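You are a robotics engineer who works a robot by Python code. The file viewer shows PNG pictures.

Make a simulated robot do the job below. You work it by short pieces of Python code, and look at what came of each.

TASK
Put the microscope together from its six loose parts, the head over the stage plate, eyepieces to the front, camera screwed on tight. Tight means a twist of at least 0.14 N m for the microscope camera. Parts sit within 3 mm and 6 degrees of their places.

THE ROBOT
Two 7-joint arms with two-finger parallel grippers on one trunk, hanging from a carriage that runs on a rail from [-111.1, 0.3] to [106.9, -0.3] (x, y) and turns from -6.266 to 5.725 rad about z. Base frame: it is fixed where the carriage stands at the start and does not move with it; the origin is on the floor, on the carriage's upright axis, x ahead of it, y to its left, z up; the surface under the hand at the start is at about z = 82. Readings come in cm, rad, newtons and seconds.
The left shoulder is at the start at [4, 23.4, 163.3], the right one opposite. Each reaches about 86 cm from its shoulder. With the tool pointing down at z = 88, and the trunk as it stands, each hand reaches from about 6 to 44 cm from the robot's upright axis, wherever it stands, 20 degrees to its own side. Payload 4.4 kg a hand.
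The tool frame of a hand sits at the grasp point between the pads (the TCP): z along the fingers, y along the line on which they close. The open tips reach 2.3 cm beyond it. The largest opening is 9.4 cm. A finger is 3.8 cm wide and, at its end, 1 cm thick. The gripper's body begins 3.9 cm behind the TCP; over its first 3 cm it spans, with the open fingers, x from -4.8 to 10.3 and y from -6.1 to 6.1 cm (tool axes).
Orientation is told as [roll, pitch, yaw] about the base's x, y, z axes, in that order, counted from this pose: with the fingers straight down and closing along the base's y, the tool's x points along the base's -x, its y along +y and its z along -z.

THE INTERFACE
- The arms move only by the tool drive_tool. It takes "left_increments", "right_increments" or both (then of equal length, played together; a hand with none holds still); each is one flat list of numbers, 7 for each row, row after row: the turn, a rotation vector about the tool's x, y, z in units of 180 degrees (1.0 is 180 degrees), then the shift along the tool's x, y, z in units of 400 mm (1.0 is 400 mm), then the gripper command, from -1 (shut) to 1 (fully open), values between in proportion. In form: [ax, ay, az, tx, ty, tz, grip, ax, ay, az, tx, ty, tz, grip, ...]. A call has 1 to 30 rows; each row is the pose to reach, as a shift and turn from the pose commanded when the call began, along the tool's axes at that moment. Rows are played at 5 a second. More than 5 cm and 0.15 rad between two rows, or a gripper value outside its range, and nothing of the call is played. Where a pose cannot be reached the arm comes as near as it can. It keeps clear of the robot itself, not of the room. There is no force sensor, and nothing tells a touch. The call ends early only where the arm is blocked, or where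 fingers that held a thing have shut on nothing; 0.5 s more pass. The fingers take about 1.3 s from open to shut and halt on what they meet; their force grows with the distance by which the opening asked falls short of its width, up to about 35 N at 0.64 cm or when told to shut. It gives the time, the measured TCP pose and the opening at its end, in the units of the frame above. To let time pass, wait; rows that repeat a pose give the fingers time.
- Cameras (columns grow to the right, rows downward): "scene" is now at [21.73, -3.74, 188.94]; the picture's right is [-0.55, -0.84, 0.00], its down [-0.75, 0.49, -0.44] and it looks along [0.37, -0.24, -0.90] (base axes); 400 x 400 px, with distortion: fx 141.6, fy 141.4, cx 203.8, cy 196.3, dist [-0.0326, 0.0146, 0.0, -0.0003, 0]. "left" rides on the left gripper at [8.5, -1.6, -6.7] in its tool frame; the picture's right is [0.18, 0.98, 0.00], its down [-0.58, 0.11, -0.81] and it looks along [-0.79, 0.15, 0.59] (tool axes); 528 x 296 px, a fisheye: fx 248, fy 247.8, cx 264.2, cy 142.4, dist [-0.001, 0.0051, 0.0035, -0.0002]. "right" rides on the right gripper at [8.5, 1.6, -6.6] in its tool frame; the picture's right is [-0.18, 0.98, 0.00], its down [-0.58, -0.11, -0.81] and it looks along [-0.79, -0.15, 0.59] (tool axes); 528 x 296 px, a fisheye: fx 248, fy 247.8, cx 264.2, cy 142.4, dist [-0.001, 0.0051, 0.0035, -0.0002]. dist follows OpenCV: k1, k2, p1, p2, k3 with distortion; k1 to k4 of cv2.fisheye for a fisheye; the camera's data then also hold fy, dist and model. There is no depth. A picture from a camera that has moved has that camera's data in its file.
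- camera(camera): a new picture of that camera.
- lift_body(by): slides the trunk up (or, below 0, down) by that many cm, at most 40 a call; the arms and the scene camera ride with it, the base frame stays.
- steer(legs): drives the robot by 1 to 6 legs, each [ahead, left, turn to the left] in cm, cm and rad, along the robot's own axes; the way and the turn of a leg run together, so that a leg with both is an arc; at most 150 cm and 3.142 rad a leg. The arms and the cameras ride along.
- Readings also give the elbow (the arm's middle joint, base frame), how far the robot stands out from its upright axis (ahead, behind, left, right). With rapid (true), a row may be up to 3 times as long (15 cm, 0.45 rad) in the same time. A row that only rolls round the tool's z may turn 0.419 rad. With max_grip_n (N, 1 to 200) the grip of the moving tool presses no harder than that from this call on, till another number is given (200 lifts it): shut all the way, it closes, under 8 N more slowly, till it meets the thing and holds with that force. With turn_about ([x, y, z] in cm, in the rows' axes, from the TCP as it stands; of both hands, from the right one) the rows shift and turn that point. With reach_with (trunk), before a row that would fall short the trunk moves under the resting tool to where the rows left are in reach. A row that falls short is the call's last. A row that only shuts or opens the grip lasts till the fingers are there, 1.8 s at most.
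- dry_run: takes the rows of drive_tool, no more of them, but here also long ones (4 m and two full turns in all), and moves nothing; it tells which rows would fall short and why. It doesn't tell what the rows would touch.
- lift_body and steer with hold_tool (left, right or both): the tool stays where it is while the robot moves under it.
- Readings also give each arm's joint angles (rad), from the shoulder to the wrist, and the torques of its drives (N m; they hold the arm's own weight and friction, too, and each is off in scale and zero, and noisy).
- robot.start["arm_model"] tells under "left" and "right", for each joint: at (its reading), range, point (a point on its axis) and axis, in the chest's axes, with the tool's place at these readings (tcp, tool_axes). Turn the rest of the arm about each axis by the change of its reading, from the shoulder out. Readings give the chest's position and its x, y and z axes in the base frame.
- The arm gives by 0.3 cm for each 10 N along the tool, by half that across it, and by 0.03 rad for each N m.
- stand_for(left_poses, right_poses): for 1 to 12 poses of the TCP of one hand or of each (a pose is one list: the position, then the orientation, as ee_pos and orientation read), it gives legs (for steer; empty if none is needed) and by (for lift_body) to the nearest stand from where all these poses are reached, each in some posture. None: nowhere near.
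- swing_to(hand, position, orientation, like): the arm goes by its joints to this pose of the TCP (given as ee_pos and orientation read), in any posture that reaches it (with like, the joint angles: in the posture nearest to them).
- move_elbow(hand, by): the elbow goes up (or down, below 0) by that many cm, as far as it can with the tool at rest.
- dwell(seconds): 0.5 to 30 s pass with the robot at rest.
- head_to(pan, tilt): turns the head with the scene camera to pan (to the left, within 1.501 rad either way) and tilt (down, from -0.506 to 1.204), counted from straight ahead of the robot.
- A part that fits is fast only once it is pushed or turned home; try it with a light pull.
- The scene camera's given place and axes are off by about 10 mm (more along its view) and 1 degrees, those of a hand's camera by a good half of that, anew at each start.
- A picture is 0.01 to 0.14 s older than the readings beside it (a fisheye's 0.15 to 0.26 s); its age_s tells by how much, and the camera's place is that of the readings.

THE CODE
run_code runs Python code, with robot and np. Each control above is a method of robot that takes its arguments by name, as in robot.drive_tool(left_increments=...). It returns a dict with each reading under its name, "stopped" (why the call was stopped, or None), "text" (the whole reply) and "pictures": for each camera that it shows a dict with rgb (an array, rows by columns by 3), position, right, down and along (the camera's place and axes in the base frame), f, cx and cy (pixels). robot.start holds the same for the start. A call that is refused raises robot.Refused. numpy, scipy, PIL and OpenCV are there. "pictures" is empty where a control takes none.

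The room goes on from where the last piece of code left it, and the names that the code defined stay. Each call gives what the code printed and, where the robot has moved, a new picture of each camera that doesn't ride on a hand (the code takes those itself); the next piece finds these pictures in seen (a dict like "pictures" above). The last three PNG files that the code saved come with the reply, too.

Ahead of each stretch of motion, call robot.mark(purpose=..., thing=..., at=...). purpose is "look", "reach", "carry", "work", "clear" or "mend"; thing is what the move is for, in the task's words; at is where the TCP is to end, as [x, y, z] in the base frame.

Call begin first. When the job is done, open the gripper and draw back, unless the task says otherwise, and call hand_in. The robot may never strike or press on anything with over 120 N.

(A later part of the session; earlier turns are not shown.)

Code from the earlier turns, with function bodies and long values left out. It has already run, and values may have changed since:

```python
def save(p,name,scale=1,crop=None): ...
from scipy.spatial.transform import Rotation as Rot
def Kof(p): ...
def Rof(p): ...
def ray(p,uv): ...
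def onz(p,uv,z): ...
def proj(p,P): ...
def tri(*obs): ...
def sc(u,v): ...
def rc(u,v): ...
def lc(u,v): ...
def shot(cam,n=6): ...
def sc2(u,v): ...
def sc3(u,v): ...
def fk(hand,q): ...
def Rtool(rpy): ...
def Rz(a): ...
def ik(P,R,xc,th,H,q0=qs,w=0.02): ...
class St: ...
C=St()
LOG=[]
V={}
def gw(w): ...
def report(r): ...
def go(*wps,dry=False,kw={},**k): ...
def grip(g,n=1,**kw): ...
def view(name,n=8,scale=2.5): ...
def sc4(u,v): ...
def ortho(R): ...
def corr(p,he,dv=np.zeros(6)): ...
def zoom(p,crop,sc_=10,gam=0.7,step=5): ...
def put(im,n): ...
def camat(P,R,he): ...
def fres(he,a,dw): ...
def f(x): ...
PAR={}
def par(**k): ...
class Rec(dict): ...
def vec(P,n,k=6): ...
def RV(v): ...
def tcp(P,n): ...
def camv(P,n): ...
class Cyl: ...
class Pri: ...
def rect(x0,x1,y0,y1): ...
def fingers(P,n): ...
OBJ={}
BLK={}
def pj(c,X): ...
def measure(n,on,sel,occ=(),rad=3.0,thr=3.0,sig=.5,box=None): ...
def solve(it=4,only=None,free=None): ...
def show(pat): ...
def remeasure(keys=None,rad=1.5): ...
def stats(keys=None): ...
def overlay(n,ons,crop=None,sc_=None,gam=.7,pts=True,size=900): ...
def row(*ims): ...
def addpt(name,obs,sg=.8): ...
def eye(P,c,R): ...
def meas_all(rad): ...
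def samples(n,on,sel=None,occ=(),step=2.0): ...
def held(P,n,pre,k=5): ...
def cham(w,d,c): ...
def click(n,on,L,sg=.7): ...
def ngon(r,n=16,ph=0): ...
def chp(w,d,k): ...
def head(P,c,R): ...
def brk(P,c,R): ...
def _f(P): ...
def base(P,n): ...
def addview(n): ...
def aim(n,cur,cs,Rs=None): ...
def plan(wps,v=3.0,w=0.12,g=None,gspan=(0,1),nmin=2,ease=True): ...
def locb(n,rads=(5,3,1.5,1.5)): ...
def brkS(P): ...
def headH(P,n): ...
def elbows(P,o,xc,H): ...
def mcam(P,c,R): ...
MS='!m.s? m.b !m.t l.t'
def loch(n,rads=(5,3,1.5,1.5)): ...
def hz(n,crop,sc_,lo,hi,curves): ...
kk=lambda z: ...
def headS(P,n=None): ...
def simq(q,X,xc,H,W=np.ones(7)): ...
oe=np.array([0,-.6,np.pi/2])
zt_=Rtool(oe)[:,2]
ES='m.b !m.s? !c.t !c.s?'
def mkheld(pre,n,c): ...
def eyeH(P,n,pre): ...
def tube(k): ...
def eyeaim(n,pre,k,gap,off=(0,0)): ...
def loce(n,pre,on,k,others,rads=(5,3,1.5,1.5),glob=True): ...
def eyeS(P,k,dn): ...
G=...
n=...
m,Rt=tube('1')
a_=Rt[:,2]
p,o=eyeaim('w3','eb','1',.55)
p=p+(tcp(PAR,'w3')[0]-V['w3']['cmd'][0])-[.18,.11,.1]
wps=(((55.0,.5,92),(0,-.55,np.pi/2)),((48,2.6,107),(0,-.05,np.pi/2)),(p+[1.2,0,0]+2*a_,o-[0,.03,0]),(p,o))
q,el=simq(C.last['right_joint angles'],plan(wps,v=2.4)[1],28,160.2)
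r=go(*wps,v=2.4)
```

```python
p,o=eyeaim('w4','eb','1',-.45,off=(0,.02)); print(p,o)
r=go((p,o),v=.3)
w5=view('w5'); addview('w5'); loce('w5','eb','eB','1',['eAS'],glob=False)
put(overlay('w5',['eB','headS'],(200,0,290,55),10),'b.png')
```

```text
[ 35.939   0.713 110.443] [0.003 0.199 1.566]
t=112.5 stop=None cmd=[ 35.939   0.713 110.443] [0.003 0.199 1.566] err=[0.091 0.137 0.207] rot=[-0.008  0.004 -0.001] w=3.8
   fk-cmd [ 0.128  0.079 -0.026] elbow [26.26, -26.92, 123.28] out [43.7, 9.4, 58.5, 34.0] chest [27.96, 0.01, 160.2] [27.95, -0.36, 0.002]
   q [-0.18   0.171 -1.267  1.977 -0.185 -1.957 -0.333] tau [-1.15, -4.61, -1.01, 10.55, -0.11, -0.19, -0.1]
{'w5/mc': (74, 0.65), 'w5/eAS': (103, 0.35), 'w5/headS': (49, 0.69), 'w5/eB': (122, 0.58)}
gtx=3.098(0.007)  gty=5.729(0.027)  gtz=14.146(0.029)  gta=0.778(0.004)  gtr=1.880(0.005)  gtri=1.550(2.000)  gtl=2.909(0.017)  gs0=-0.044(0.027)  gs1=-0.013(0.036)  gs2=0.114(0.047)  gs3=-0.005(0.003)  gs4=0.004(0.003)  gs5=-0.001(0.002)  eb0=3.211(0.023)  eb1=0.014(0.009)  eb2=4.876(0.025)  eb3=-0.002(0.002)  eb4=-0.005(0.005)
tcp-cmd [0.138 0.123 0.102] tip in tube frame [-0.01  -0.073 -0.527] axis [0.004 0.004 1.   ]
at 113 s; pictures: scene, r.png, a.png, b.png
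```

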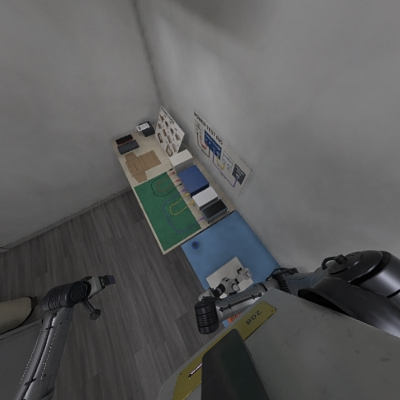

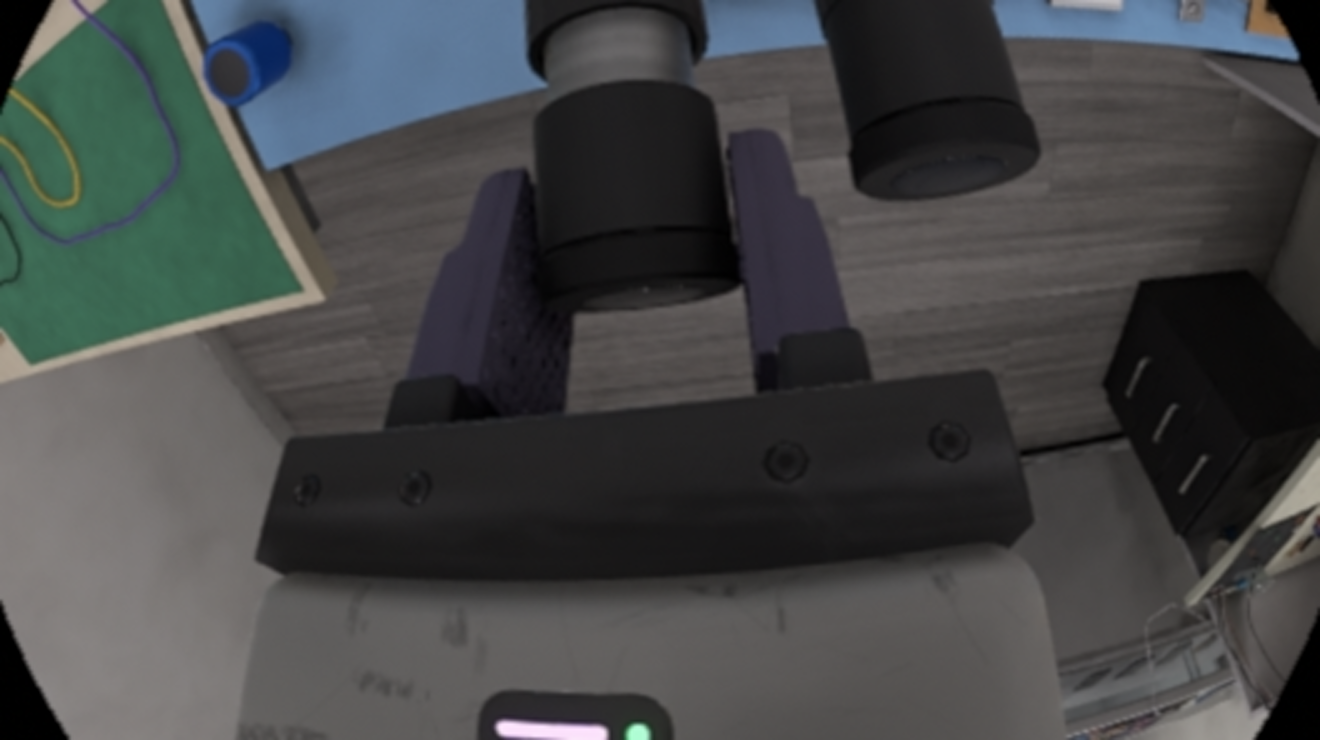

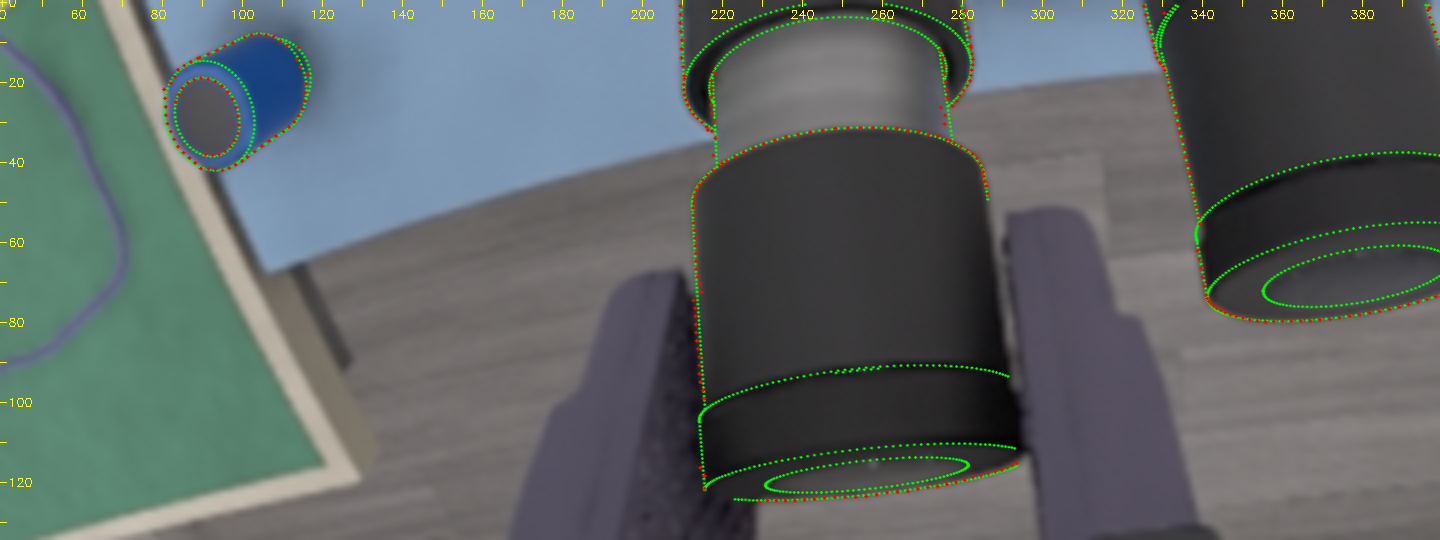

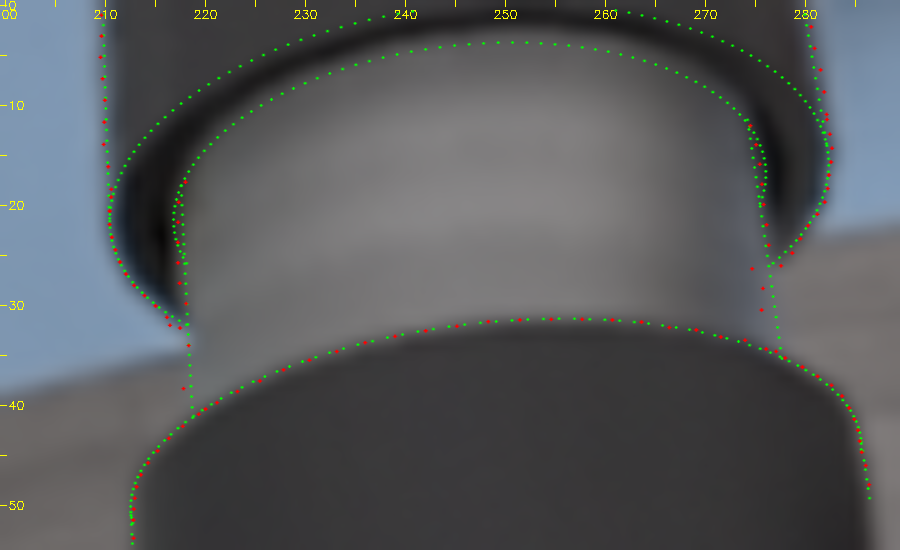

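```python
p,o=eyeaim('w5','eb','1',-2.43,off=(0,-.03))
robot.mark(purpose='work',thing='second eyepiece',at=[float(x) for x in p])
r=go((p,C.rpy),v=.45)
w6=view('w6'); addview('w6'); loce('w6','eb','eB','1',['eAS'],glob=False)
put(hz('w6',(195,0,440,130),5,0,80,[]),'b.png')
```

```text
t=114.3 stop=None cmd=[ 35.908  -0.632 109.097] [0.003 0.199 1.566] err=[0.122 0.362 0.293] rot=[-0.004  0.001  0.004] w=3.8
   fk-cmd [0.186 0.26  0.195] elbow [25.99, -28.4, 123.21] out [43.7, 9.4, 58.5, 35.1] chest [27.97, 0.04, 160.21] [27.95, -0.36, 0.002]
   q [-0.183  0.206 -1.26   1.972 -0.178 -1.915 -0.333] tau [-0.71, -1.17, -0.96, 8.15, -0.25, -0.44, -0.08]
{'w6/mc': (72, 0.71), 'w6/eAS': (99, 0.48), 'w6/base': (23, 0.18), 'w6/headS': (92, 0.94), 'w6/eB': (91, 0.91)}
gtx=3.098(0.007)  gty=5.729(0.027)  gtz=14.146(0.029)  gta=0.778(0.004)  gtr=1.880(0.005)  gtri=1.550(2.000)  gtl=2.909(0.017)  gs0=-0.044(0.027)  gs1=-0.013(0.036)  gs2=0.114(0.047)  gs3=-0.005(0.003)  gs4=0.004(0.003)  gs5=-0.001(0.002)  eb0=3.252(0.030)  eb1=0.016(0.015)  eb2=4.833(0.032)  eb3=-0.005(0.003)  eb4=0.003(0.006)
tcp-cmd [0.158 0.289 0.237] tip in tube frame [ 0.009 -0.082 -2.205] axis [0.004 0.01  1.   ]
at 114 s; pictures: scene, r.png, a.png, b.png
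```

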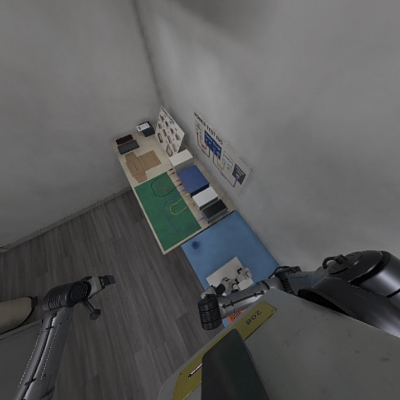

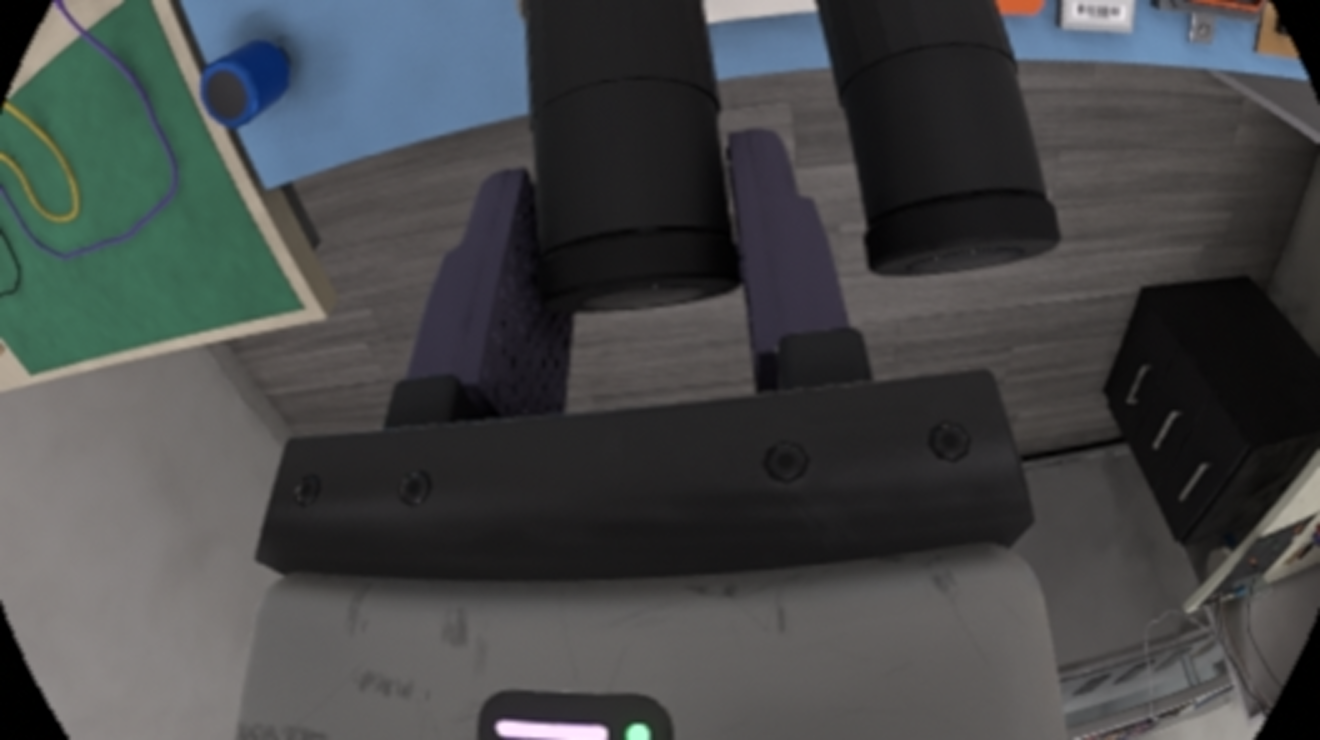

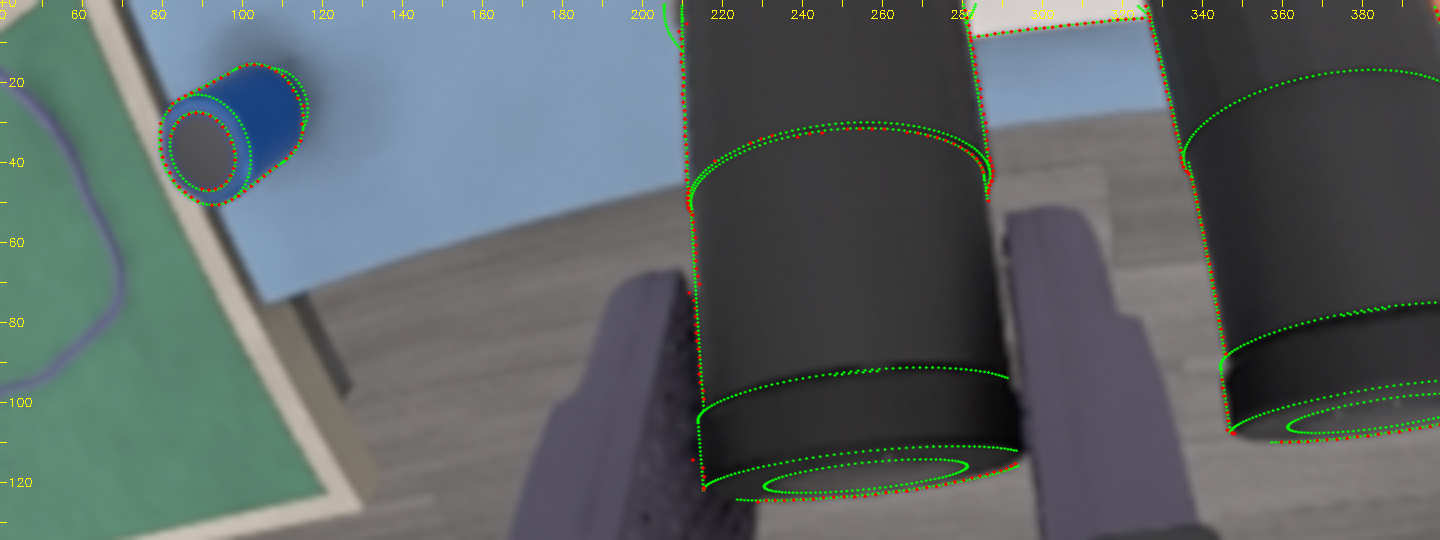

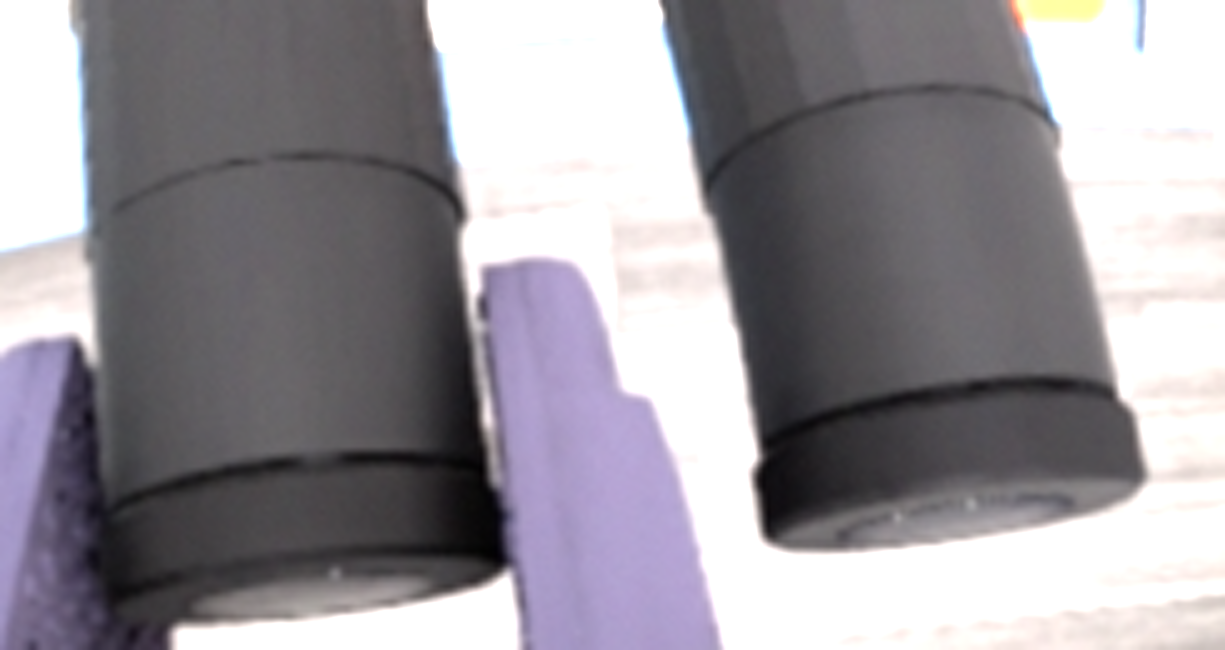

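```python
for k in [k for k in BLK if k[0] in('w6',) or (k[0] in('w5',) and k[1]=='eB')]: BLK.pop(k)
def port():
    q=head(PAR,*headS(PAR))['s']; return q.c+q.R[:,2]*q.z1,q.R
pt,Rp=port(); print(pt,Rp[:,2])
sv=(C.p.copy(),C.rpy.copy()); G=np.array([PAR['mx'],PAR['my'],PAR['zt']+4.0]); ym=3.25
wpsM=((C.p+4.4*a_,(0,.12,np.pi/2)),((44,2.5,110.5),(0,.06,1.95)),((55,-1.5,102),(0,.02,2.75)),(G+[-.15,-.05,6.0],(0,0,ym)))
X=plan(wpsM,v=2.6)[1]; q,el=simq(C.last['right_joint angles'],X,28,160.2); print(q,el[:,1].round(0))
def nxt(X): C.p,C.rpy=X[-1,:3],X[-1,3:]
nxt(X); X=plan(((G,(0,0,ym)),))[1]; q,el=simq(q,X,28,160.2); print('grasp',q,el[-1]); nxt(X); qg=q.copy(); sg=(C.p.copy(),C.rpy.copy())
for xc in (8,3,-1.3):
    C.p,C.rpy=sg; X=plan(((pt+[28-xc,0,6.3],(0,0,ym)),))[1]; q,el=simq(qg,X,28,160.2); print(xc,'up',q,el[-1]); nxt(X); C.p=C.p-[28-xc,0,0]
    X=plan(((pt+[0,0,3.8],(0,0,ym)),))[1]; q,el=simq(q,X,xc,160.2); nxt(X)
    X=plan(((C.p,(0,0,ym-5.6)),),w=.3)[1]; q,el=simq(q,X,xc,160.2); print('   turn',q,el[:,1].round(0))
C.p,C.rpy=sv
```

```text
[ 32.88  -10.412 106.531] [0.005 0.017 1.   ]
[ 0.48   0.202 -1.483  1.104  0.587 -1.031 -2.106] [-28. -27. -26. -27. -27. -28. -28. -29. -30. -30. -31. -31. -32. -32. -31. -30. -29. -28. -28. -28.]
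grasp [ 0.451  0.033 -1.479  0.686  0.648 -0.809 -2.262] [ 48.612 -21.652 126.546]
8 up [ 0.494  0.615 -1.459  2.126  0.556 -1.566 -1.789] [ 47.656 -42.573 131.847]
   turn [-0.447 -0.588  0.028  2.056 -0.51  -1.526  2.067] [-42. -42. -42. -41. -40. -39. -38. -37. -35. -33. -30. -28. -25. -22. -18. -15. -12.  -9.  -5.  -4.  -3.  -3.]
3 up [ 0.568  0.594 -1.421  2.026  0.647 -1.531 -1.866] [ 50.011 -41.927 132.835]
   turn [-0.29  -0.537  0.043  1.957 -0.498 -1.597  2.121] [-41. -41. -41. -40. -39. -38. -37. -36. -34. -32. -30. -28. -25. -22. -19. -16. -13. -10.  -7.  -5.  -5.  -4.]
-1.3 up [ 0.627  0.57  -1.393  1.925  0.716 -1.501 -1.938] [ 51.924 -41.123 133.644]
   turn [-0.161 -0.489  0.05   1.858 -0.474 -1.642  2.173] [-41. -40. -40. -39. -39. -38. -37. -35. -34. -32. -30. -27. -25. -22. -20. -17. -14. -11.  -8.  -7.  -6.  -6.]
at 114 s; pictures: none, as the robot has not moved
```

```python
import inspect
s=shot('scene',6); save(s,'s.png',2.5)
p=shot('right',4); save(p,'r.png',2)
p=shot('left',4); save(p,'l.png',2)
```

```text
at 114 s; pictures: s.png, r.png, l.png
```

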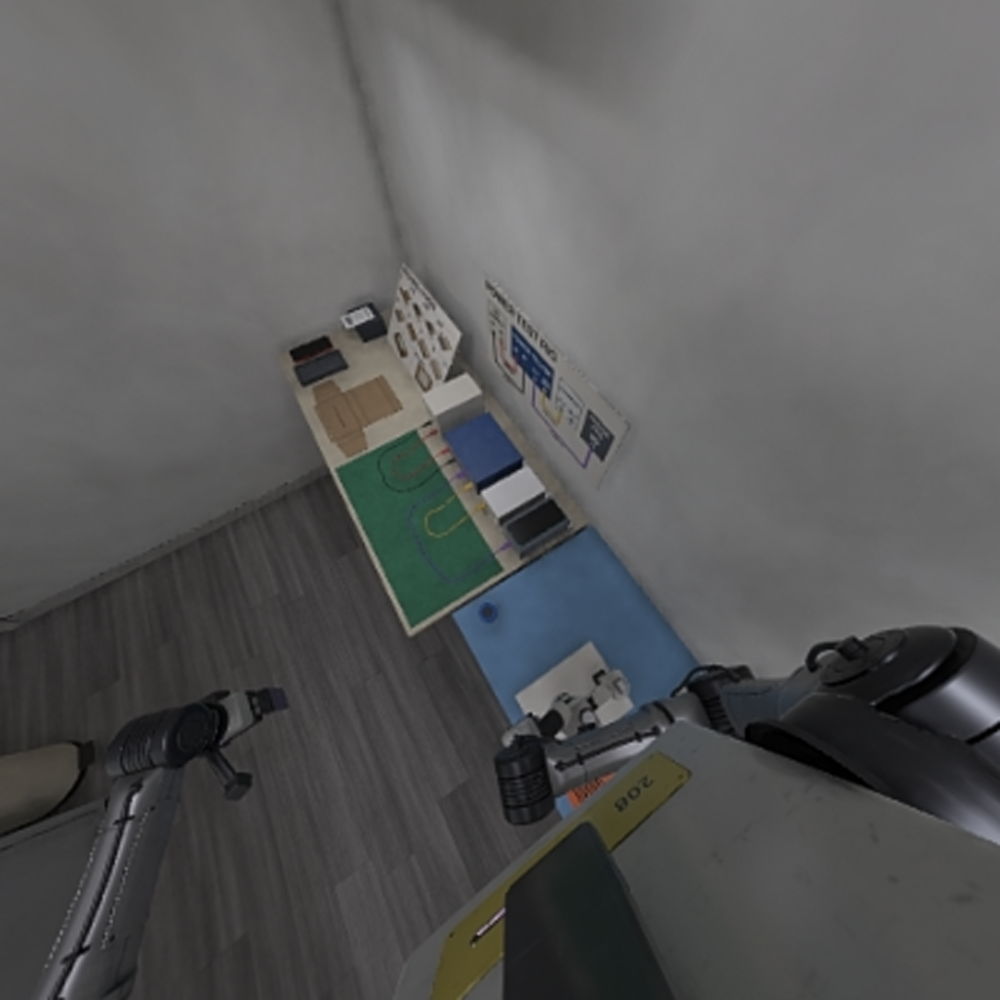

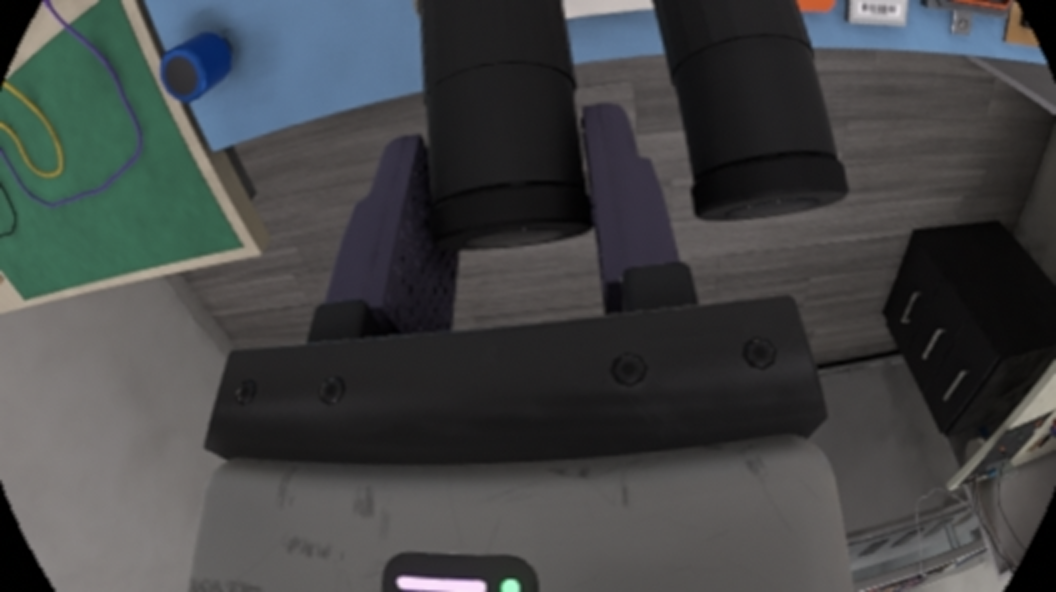

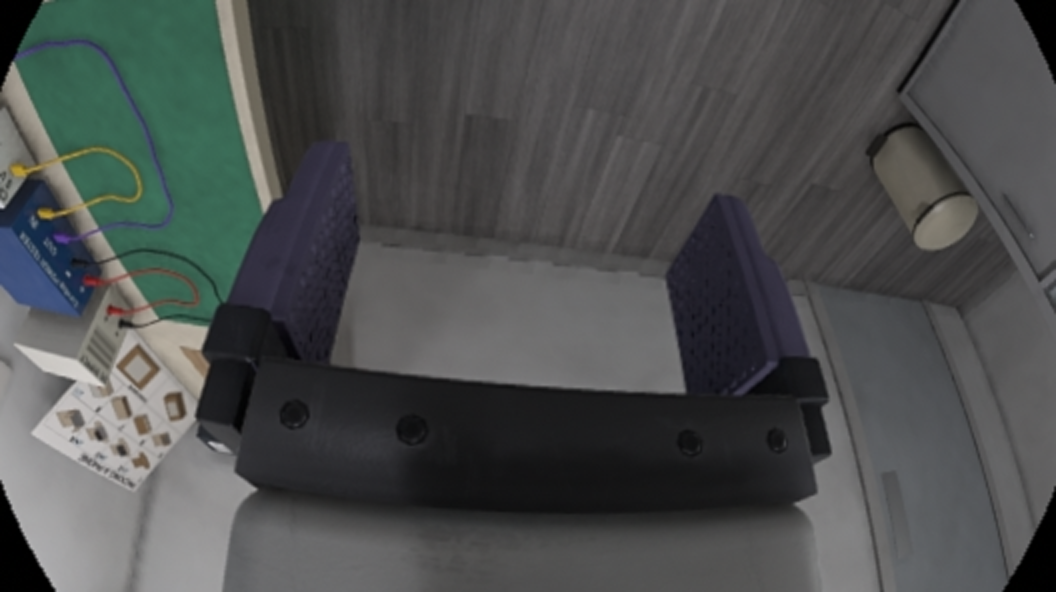

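```python
np.set_printoptions(precision=3,suppress=True,linewidth=160)
for k,c in OBJ['base'](PAR,'w6').items():
    try: print(k,c.c,c.z0,c.z1,c.__dict__.get('r'),c.__dict__.get('r0'))
    except Exception as e: print(k,type(c))
for k,c in OBJ['headS'](PAR,'w6').items():
    try: print(k,c.c,c.z0,c.z1,c.__dict__.get('r'),c.__dict__.get('r0'))
    except Exception as e: print(k,type(c))
def dense(wps,p0,o0,v=2,w=.1):
    X=[];a=np.r_[p0,o0]
    for p,o in wps:
        b=np.r_[p,o]; n=int(max(1,np.ceil(max(np.linalg.norm(b[:3]-a[:3])/v,np.linalg.norm(b[3:]-a[3:])/w))))
        X+=[a+(b-a)*(i+1)/n for i in range(n)]; a=b
    return np.array(X)
def longdry(wps):
    R=Rtool(C.rpy); rows=[np.r_[Rot.from_matrix(R.T@Rtool(o)).as_rotvec()/np.pi,R.T@(np.array(p)-C.p)/40,C.g] for p,o in wps]
    return robot.dry_run(right_increments=[float(a) for a in np.ravel(rows)])['text']
q0=np.array(C.last['right_joint angles']); M=np.array([PAR['mx'],PAR['my'],PAR['zt']+4.0]); pc,pR=port()
for ym in (1.6,2.2,2.8,3.3):
  for xb in (-1.3,-8,-14):
    w1=[(C.p+4.5*a_,[0,.12,1.57]),(M+[-8,0,24],[0,0,(ym+1.57)/2]),(M+[0,0,8],[0,0,ym]),(M,[0,0,ym])]
    q1,e1=simq(q0,dense(w1,C.p,C.rpy),27.96,160.2)
    T=np.array([pc[0]+27.96-xb,pc[1],113.5])
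    w2=[(M+[0,0,5],[0,0,ym]),(T,[0,0,ym]),(T-[0,0,3.3],[0,0,ym])]
    q2,e2=simq(q1,dense(w2,M,[0,0,ym]),27.96,160.2)
    q3,e3=simq(q2,dense([(T-[0,0,3.3],[0,0,-2.2])],T-[0,0,3.3],[0,0,ym]),27.96,160.2)
    print(ym,xb,'el min',e1[:,1].min().round(1),e2[:,1].min().round(1),'q1',q1.round(2),'q2',q2.round(2),'q3',q3.round(2),e3[-1].round(1))
```

```text
b [ 32.869 -11.717   0.   ] 82.07866876802966 83.74596371039476 None None
f [ 32.854 -20.236   0.   ] 83.96368915646902 85.00325606762375 None None
k [ 32.854 -20.217   0.   ] 93.45452816764256 94.88863356757305 None None
c [ 32.868 -20.22    0.   ] 85.00325606762375 101.11584746998575 None None
T [ 32.868 -20.22    0.   ] 101.11584746998575 101.76502664774328 None None
p [32.845 -8.854 84.061] 0 0.556415715206179 2.901259751446645 None
o [32.816 -8.822 92.71 ] 0 4.399988465421945 2.6524850391574373 None
f [32.816 -8.822 92.71 ] 4.399988465421945 5.0609242423148775 3.38 None
b [32.816 -8.822 92.71 ] 5.0609242423148775 11.344498549064545 None None
k [32.816 -8.822 92.71 ] 4.600410841449685 5.457927035342657 None None
p [ 32.807 -10.646  92.741] 11.344498549064545 13.199245340323834 1.5599079778984875 None
s [ 32.807 -10.646  92.741] 13.199245340323834 13.79193833089965 1.2552236446594034 None
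t1 [ 36.02   -2.871 106.74 ] -2.9093519419979565 0 1.8804109025548248 None
u1 [ 36.02   -2.871 106.74 ] -5.897776678738824 -2.9093519419979565 2.1158013333455776 None
t2 [ 29.824  -2.838 106.773] -2.9093519419979565 0 1.8804109025548248 None
u2 [ 29.824  -2.838 106.773] -5.897776678738824 -2.9093519419979565 2.1158013333455776 None
1.6 -1.3 el min -31.4 -35.0 q1 [ 0.29 -0.03 -0.94  0.68  0.27 -0.9  -0.85] q2 [ 0.18  0.37 -0.83  1.85  0.38 -1.69 -0.72] q3 [-0.15 -0.59  0.14  1.85 -0.55 -1.58  1.93] [ 30.3  -3.2 128.6]
1.6 -8 el min -31.4 -33.2 q1 [ 0.29 -0.03 -0.94  0.68  0.27 -0.9  -0.85] q2 [ 0.31  0.31 -0.8   1.67  0.44 -1.66 -0.8 ] q3 [ 0.05 -0.52  0.18  1.67 -0.52 -1.62  2.  ] [ 36.5  -5.4 127.6]
1.6 -14 el min -31.4 -31.4 q1 [ 0.29 -0.03 -0.94  0.68  0.27 -0.9  -0.85] q2 [ 0.43  0.25 -0.79  1.47  0.48 -1.62 -0.88] q3 [ 0.22 -0.45  0.18  1.47 -0.47 -1.62  2.08] [ 42.3  -7.8 127.6]
2.2 -1.3 el min -32.9 -38.1 q1 [ 0.34  0.   -1.13  0.68  0.41 -0.87 -1.37] q2 [ 0.31  0.46 -1.03  1.85  0.5  -1.62 -1.16] q3 [-0.15 -0.56  0.12  1.85 -0.53 -1.6   1.95] [ 30.1  -3.9 128.2]
2.2 -8 el min -32.9 -36.3 q1 [ 0.34  0.   -1.13  0.68  0.41 -0.87 -1.37] q2 [ 0.43  0.4  -0.99  1.67  0.57 -1.58 -1.26] q3 [ 0.04 -0.49  0.14  1.67 -0.49 -1.63  2.03] [ 36.4  -6.2 127.2]
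2.2 -14 el min -32.9 -34.1 q1 [ 0.34  0.   -1.13  0.68  0.41 -0.87 -1.37] q2 [ 0.53  0.34 -0.97  1.47  0.62 -1.54 -1.36] q3 [ 0.21 -0.42  0.14  1.47 -0.44 -1.63  2.11] [ 42.2  -8.8 127.2]
2.8 -1.3 el min -34.2 -40.2 q1 [ 0.4   0.02 -1.31  0.68  0.53 -0.84 -1.89] q2 [ 0.46  0.52 -1.22  1.85  0.61 -1.53 -1.63] q3 [-0.16 -0.53  0.09  1.85 -0.5  -1.62  1.98] [ 29.9  -4.9 127.6]
2.8 -8 el min -34.2 -38.3 q1 [ 0.4   0.02 -1.31  0.68  0.53 -0.84 -1.89] q2 [ 0.56  0.46 -1.19  1.67  0.69 -1.5  -1.74] q3 [ 0.04 -0.45  0.1   1.67 -0.46 -1.65  2.06] [ 36.3  -7.4 126.5]
2.8 -14 el min -34.2 -36.1 q1 [ 0.4   0.02 -1.31  0.68  0.53 -0.84 -1.89] q2 [ 0.64  0.39 -1.16  1.47  0.74 -1.46 -1.85] q3 [ 0.21 -0.38  0.09  1.47 -0.39 -1.65  2.15] [ 42.1 -10.  126.6]
3.3 -1.3 el min -35.0 -41.1 q1 [ 0.44  0.03 -1.46  0.68  0.63 -0.81 -2.32] q2 [ 0.58  0.55 -1.38  1.85  0.68 -1.46 -2.02] q3 [-0.16 -0.49  0.05  1.85 -0.47 -1.64  2.02] [ 29.7  -6.  127. ]
3.3 -8 el min -35.0 -39.4 q1 [ 0.44  0.03 -1.46  0.68  0.63 -0.81 -2.32] q2 [ 0.67  0.49 -1.35  1.67  0.77 -1.42 -2.15] q3 [ 0.03 -0.41  0.06  1.67 -0.42 -1.67  2.11] [ 36.2  -8.7 125.9]
3.3 -14 el min -35.0 -37.1 q1 [ 0.44  0.03 -1.46  0.68  0.63 -0.81 -2.32] q2 [ 0.74  0.42 -1.32  1.47  0.84 -1.38 -2.28] q3 [ 0.2  -0.33  0.03  1.47 -0.33 -1.67  2.2 ] [ 42.2 -11.5 126.1]
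at 114 s; pictures: none, as the robot has not moved
```

```python
for ym,xb,dz in ((2.2,-1.3,0),(2.2,-1.3,-3),(2.4,-8,0),(2.8,-14,0)):
    T=np.array([pc[0]+27.96-xb,pc[1],113.5+dz])
    w=[(C.p+4.5*a_,[0,.12,1.57]),(M+[-8,0,24],[0,0,(ym+1.57)/2]),(M+[0,0,8],[0,0,ym]),(M,[0,0,ym]),(M+[0,0,5],[0,0,ym]),(T,[0,0,ym]),(T-[0,0,3.3],[0,0,ym])]
    ys=np.arange(ym-.4,-3.8,-.4); w+=[(T-[0,0,3.3],[0,0,y]) for y in ys]
    print(ym,xb,dz,dict(zip(range(8,8+len(ys)),ys.round(1))));print('  ',longdry(w))
```

```text
2.2 -1.3 0 {8: np.float64(1.8), 9: np.float64(1.4), 10: np.float64(1.0), 11: np.float64(0.6), 12: np.float64(0.2), 13: np.float64(-0.2), 14: np.float64(-0.6), 15: np.float64(-1.0), 16: np.float64(-1.4), 17: np.float64(-1.8), 18: np.float64(-2.2), 19: np.float64(-2.6), 20: np.float64(-3.0), 21: np.float64(-3.4)}
   every row is in reach
2.2 -1.3 -3 {8: np.float64(1.8), 9: np.float64(1.4), 10: np.float64(1.0), 11: np.float64(0.6), 12: np.float64(0.2), 13: np.float64(-0.2), 14: np.float64(-0.6), 15: np.float64(-1.0), 16: np.float64(-1.4), 17: np.float64(-1.8), 18: np.float64(-2.2), 19: np.float64(-2.6), 20: np.float64(-3.0), 21: np.float64(-3.4)}
   every row is in reach
2.4 -8 0 {8: np.float64(2.0), 9: np.float64(1.6), 10: np.float64(1.2), 11: np.float64(0.8), 12: np.float64(0.4), 13: np.float64(0.0), 14: np.float64(-0.4), 15: np.float64(-0.8), 16: np.float64(-1.2), 17: np.float64(-1.6), 18: np.float64(-2.0), 19: np.float64(-2.4), 20: np.float64(-2.8), 21: np.float64(-3.2), 22: np.float64(-3.6)}
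   every row is in reach
2.8 -14 0 {8: np.float64(2.4), 9: np.float64(2.0), 10: np.float64(1.6), 11: np.float64(1.2), 12: np.float64(0.8), 13: np.float64(0.4), 14: np.float64(0.0), 15: np.float64(-0.4), 16: np.float64(-0.8), 17: np.float64(-1.2), 18: np.float64(-1.6), 19: np.float64(-2.0), 20: np.float64(-2.4), 21: np.float64(-2.8), 22: np.float64(-3.2), 23: np.float64(-3.6)}
   right hand would fall short: row 18, 19 (row 18: joint 3, 7 at its end (1 is at the shoulder); short by 0.0 cm and 0.209 rad; another posture of the arm reaches the last pose; with reach_with the robot looks for a place from which the rows are in reach)
at 114 s; pictures: scene
```

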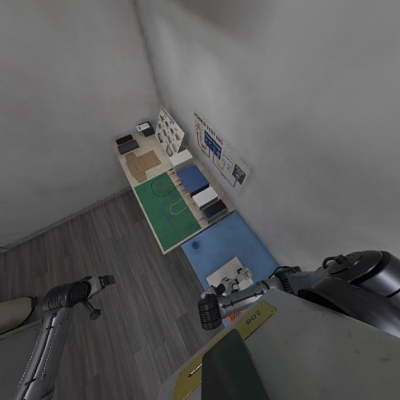

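```python
def simturn(q,ang,step=.05):
    q=np.array(q,float); p0,r0,_,_=fk('right',q); Q=[];E=[]
    n=int(np.ceil(abs(ang)/step))
    for a in np.linspace(0,ang,n+1)[1:]:
        Rt=r0@Rot.from_rotvec([0,0,a]).as_matrix()
        for it in range(2):
            p,r,pts,axs=fk('right',q); e=np.r_[(p0-p)/100,Rot.from_matrix(Rt@r.T).as_rotvec()]
            J=np.vstack([np.cross(axs,p-pts).T/100,axs.T]); q=q+np.linalg.pinv(J)@e
        Q.append(q);E.append(pts[3])
    return np.array(Q),np.array(E)
key="right joints allow a turn about the tool's z of"
last=None
for L in LOG:
    r=L['r']; q=np.array(r['right_joint angles'])
    if last is not None and np.abs(q-last).max()<.25: continue
    last=q
    if key not in r: continue
    a=r[key]
    print(r['clock'],q.round(2),a,'+',simturn(q,a[0])[0][-1].round(2) if a[0] else None,'-',simturn(q,a[1])[0][-1].round(2) if a[1] else None)
d=robot.dry_run(right_increments=[0,0,0,0,0,-.05,-1]); print(d.keys())
```

```text
2.9 [-0.23  0.05 -0.47  1.65 -0.06 -1.42  0.48] [0.698, -5.061] + [-0.3  -0.14 -0.26  1.65 -0.21 -1.39  0.95] - [ 0.8   0.4  -2.05  1.65  0.64 -1.02 -3.34]
8.1 [-0.13 -0.   -0.47  1.34 -0.06 -1.23  0.48] [0.698, -4.887] + [-0.18 -0.15 -0.24  1.34 -0.2  -1.21  0.98] - [ 0.72  0.29 -2.04  1.34  0.69 -0.88 -3.28]
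17.2 [-0.56  0.1  -0.54  1.76 -0.21 -1.24  0.59] [0.698, -5.411] + [-0.65 -0.11 -0.32  1.76 -0.3  -1.17  1.01] - [ 0.74  0.25 -2.4   1.76  0.37 -1.08 -3.17]
37.6 [ 0.14  0.22 -0.19  1.21  0.3  -1.61  0.15] [2.967, -3.491] + [ 0.21 -0.21  0.54  1.21 -0.41 -1.58  2.61] - [ 0.37  0.56 -0.94  1.21  0.88 -1.35 -2.96]
45.2 [-0.53  0.2  -0.38  2.15  0.1  -1.86  0.45] [1.047, -5.061] + [-0.62 -0.14 -0.13  2.16 -0.17 -1.85  1.09] - [ 0.48  0.77 -1.71  2.16  0.69 -1.35 -3.53]
51.4 [-0.54  0.25 -0.32  1.91  0.15 -1.6   0.38] [1.222, -4.887] + [-0.6  -0.13  0.02  1.91 -0.12 -1.6   1.17] - [ 0.38  0.79 -1.71  1.91  0.64 -1.14 -3.49]
61.2 [-0.34 -0.04  0.28  1.73  0.15 -1.44  1.06] [0.524, -6.283] + [-0.29 -0.18  0.44  1.73  0.04 -1.46  1.41] - [ 0.41  0.97 -1.56  1.73  0.66 -0.78 -3.82]
70.0 [-0.1   0.47 -1.01  2.13  0.11 -1.77 -0.48] [2.443, -3.84] + [-0.58 -0.14 -0.35  2.13 -0.4  -1.63  1.09] - [ 0.87  0.47 -2.14  2.13  0.58 -1.41 -3.41]
87.2 [-0.04  0.35 -0.97  1.41  0.75 -0.69 -1.02] [2.618, -4.538] + [-0.34 -0.16 -0.12  1.41  0.46 -1.09  0.88] - [ 0.77  0.27 -2.37  1.41 -0.35 -0.29 -3.32]
89.0 [ 0.03  0.2  -1.02  1.09  0.85 -0.55 -1.16] [2.443, -4.887] + [-0.22 -0.15 -0.2   1.09  0.53 -0.87  0.69] - [ 0.63  0.14 -2.31  1.09 -0.51 -0.17 -3.52]
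93.9 [-0.31  0.15 -1.33  1.98 -0.33 -1.95 -0.3 ] [2.094, -4.189] + [-0.79 -0.1  -0.87  1.98 -0.78 -1.62  1.26] - [ 0.71 -0.14 -2.31  1.98  0.75 -1.66 -3.27]
104.5 [ 0.06  0.3  -0.92  1.31  0.84 -0.75 -1.1 ] [2.618, -4.887] + [-0.2  -0.14 -0.14  1.31  0.48 -1.12  0.94] - [ 0.81  0.27 -2.29  1.31 -0.06 -0.16 -3.96]
106.3 [ 0.12  0.14 -0.96  0.96  0.98 -0.6  -1.32] [2.793, -5.411] + [-0.07 -0.17 -0.17  0.96  0.55 -0.89  1.03] - [ 0.65  0.13 -2.22  0.96  0.98 -0.01 -5.56]
111.0 [-0.18  0.15 -1.29  1.98 -0.2  -1.98 -0.33] [1.92, -4.014] + [-0.62 -0.1  -0.85  1.98 -0.67 -1.72  1.04] - [ 0.81 -0.06 -2.24  1.98  0.78 -1.61 -3.22]
dict_keys(['stopped', 'text', 'every row is in reach', 'pictures'])
at 114 s; pictures: scene
```

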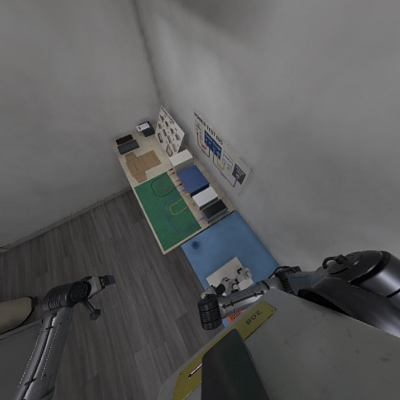

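```python
for ym,xb in ((2.2,-3),(3.3,-14),(3.6,-16),(3.8,-17),(3.8,-19)):
    w1=[(C.p+4.5*a_,[0,.12,1.57]),(M+[-8,0,24],[0,0,(ym+1.57)/2]),(M+[0,0,8],[0,0,ym]),(M,[0,0,ym])]
    q1,e1=simq(q0,dense(w1,C.p,C.rpy),27.96,160.2)
    T=np.array([pc[0]+27.96-xb,pc[1],113.0])
    w2=[(M+[0,0,3],[0,0,ym]),(T,[0,0,ym]),(T-[0,0,2.8],[0,0,ym])]
    q2,e2=simq(q1,dense(w2,M,[0,0,ym]),27.96,160.2)
    Q,E=simturn(q2,7); i=np.argmax((Q[:,1]<-.12)|(Q[:,6]>2.9))
    print(ym,xb,'el min',e1[:,1].min().round(1),e2[:,1].min().round(1),E[:i,1].min().round(1),'q1',q1.round(2),'q2',q2.round(2),'stroke',i*.05,Q[i].round(2))
print({n:(V[n]['cmd'][0].round(0),round(V[n]['cmd'][1][2],1)) for n in V if 'cmd' in V[n]})
ims=[robot.start['pictures'][k]['rgb'] for k in robot.start['pictures']]
print([ (k,robot.start['pictures'][k]['along']) for k in robot.start['pictures']])
save(robot.start['pictures']['scene'],'s0.png',2)
im=np.vstack([np.hstack([V[a]['rgb'] for a in ('r0','h1')]),np.hstack([V[a]['rgb'] for a in ('h4','v1')]),np.hstack([V[a]['rgb'] for a in ('v3','w1')])]); save(im,'m.png',1.2)
```

```text
2.2 -3 el min -32.9 -37.7 -37.0 q1 [ 0.34  0.   -1.13  0.68  0.41 -0.87 -1.37] q2 [ 0.34  0.45 -1.02  1.81  0.52 -1.61 -1.19] stroke 2.8000000000000003 [-0.07 -0.13 -0.26  1.81 -0.14 -1.77  0.87]
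3.3 -14 el min -35.0 -37.0 -36.1 q1 [ 0.44  0.03 -1.46  0.68  0.63 -0.81 -2.32] q2 [ 0.74  0.42 -1.32  1.47  0.84 -1.38 -2.27] stroke 4.5 [ 0.22 -0.13 -0.21  1.47 -0.08 -1.72  1.48]
3.6 -16 el min -35.5 -36.5 -35.4 q1 [ 0.47  0.03 -1.54  0.68  0.69 -0.79 -2.59] q2 [ 0.83  0.41 -1.41  1.4   0.92 -1.32 -2.58] stroke 5.050000000000001 [ 0.28 -0.13 -0.21  1.4  -0.06 -1.7   1.73]
3.8 -17 el min -35.7 -36.2 -35.1 q1 [ 0.49  0.03 -1.6   0.68  0.73 -0.78 -2.76] q2 [ 0.87  0.4  -1.47  1.36  0.97 -1.28 -2.78] stroke 5.45 [ 0.31 -0.12 -0.21  1.36 -0.05 -1.69  1.94]
3.8 -19 el min -35.7 -35.1 -33.9 q1 [ 0.49  0.03 -1.6   0.68  0.73 -0.78 -2.76] q2 [ 0.89  0.37 -1.46  1.27  0.99 -1.27 -2.84] stroke 5.6000000000000005 [ 0.37 -0.12 -0.21  1.27 -0.04 -1.66  2.09]
{'r0': (array([ 32., -31., 116.]), np.float64(0.0)), 'r1': (array([ 27.,  -9., 102.]), np.float64(0.0)), 'r2': (array([ 48.,  -9., 102.]), np.float64(0.0)), 'r3': (array([48., -9., 93.]), np.float64(0.0)), 'r4': (array([50., -8., 87.]), np.float64(0.0)), 'r5': (array([ 50., -13.,  84.]), np.float64(0.0)), 'r6': (array([ 50., -16.,  86.]), np.float64(0.0)), 'r7': (array([ 50., -16.,  85.]), np.float64(0.0)), 'r8': (array([33., -9., 91.]), np.float64(0.0)), 'r9': (array([33., -9., 87.]), np.float64(0.0)), 'r10': (array([33., -9., 86.]), np.float64(0.0)), 'r11': (array([33., -9., 87.]), np.float64(0.0)), 'r12': (array([33., -9., 87.]), np.float64(0.0)), 'r13': (array([33., -9., 87.]), np.float64(0.0)), 'r14': (array([33., -9., 86.]), np.float64(0.0)), 'r15': (array([33., -9., 87.]), np.float64(0.0)), 'r16': (array([33., -9., 87.]), np.float64(0.0)), 'b1': (array([ 60., -28.,  92.]), np.float64(-0.1)), 'b2': (array([ 60., -28.,  87.]), np.float64(-0.1)), 'b3': (array([ 35., -16., 109.]), np.float64(-0.0)), 'b4': (array([ 33., -20.,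 107.]), np.float64(-0.0)), 'b5': (array([ 33., -20., 107.]), np.float64(-0.0)), 'b6': (array([ 33., -20., 107.]), np.float64(-0.0)), 'b7': (array([ 33., -20., 101.]), np.float64(-0.0)), 'b8': (array([ 33., -20., 100.]), np.float64(-0.0)), 'b9': (array([ 33., -20., 100.]), np.float64(-0.0)), 'b10': (array([ 33., -20., 101.]), np.float64(-0.0)), 'b11': (array([ 33., -20., 101.]), np.float64(-0.0)), 'h1': (array([ 46., -31.,  99.]), np.float64(-1.4)), 'h2': (array([ 46., -31.,  93.]), np.float64(-1.4)), 'h3': (array([ 40., -11., 110.]), np.float64(1.6)), 'h4': (array([ 33., -11., 110.]), np.float64(1.6)), 'h5': (array([ 33., -11., 108.]), np.float64(1.6)), 'h6': (array([ 33., -11., 105.]), np.float64(1.6)), 'h7': (array([ 33., -11., 103.]), np.float64(1.6)), 'h8': (array([ 33., -11., 110.]), np.float64(1.6)), 'v1': (array([50., -3., 93.]), np.float64(1.6)), 'v2': (array([49.,  0., 88.]), np.float64(1.6)), 'v3': (array([49.,  0., 88.]), np.float64(1.6)), 'v4': (array([ 30.,   2., 111.]), np.float64(1.6)), 'v5': (array([ 30.,   2., 111.]), np.float64(1.6)), 'v6': (array([ 30.,   1., 111.]), np.float64(1.6)), 'v7': (array([ 30.,   1., 110.]), np.float64(1.6)), 'v8': (array([ 30.,  -0., 109.]), np.float64(1.6)), 'v9': (array([ 30.,  -0., 109.]), np.float64(1.6)), 'w1': (array([55., -3., 93.]), np.float64(1.6)), 'w2': (array([55.,  0., 88.]), np.float64(1.6)), 'w3': (array([55.,  0., 88.]), np.float64(1.6)), 'w4': (array([ 36.,   2., 111.]), np.float64(1.6)), 'w5': (array([ 36.,   1., 110.]), np.float64(1.6)), 'w6': (array([ 36.,  -1., 109.]), np.float64(1.6))}
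[('scene', array([ 0.366, -0.239, -0.899])), ('right', array([ 0.792, -0.148, -0.592])), ('left', array([ 0.793,  0.15 , -0.591]))]
at 114 s; pictures: s0.png, m.png
```

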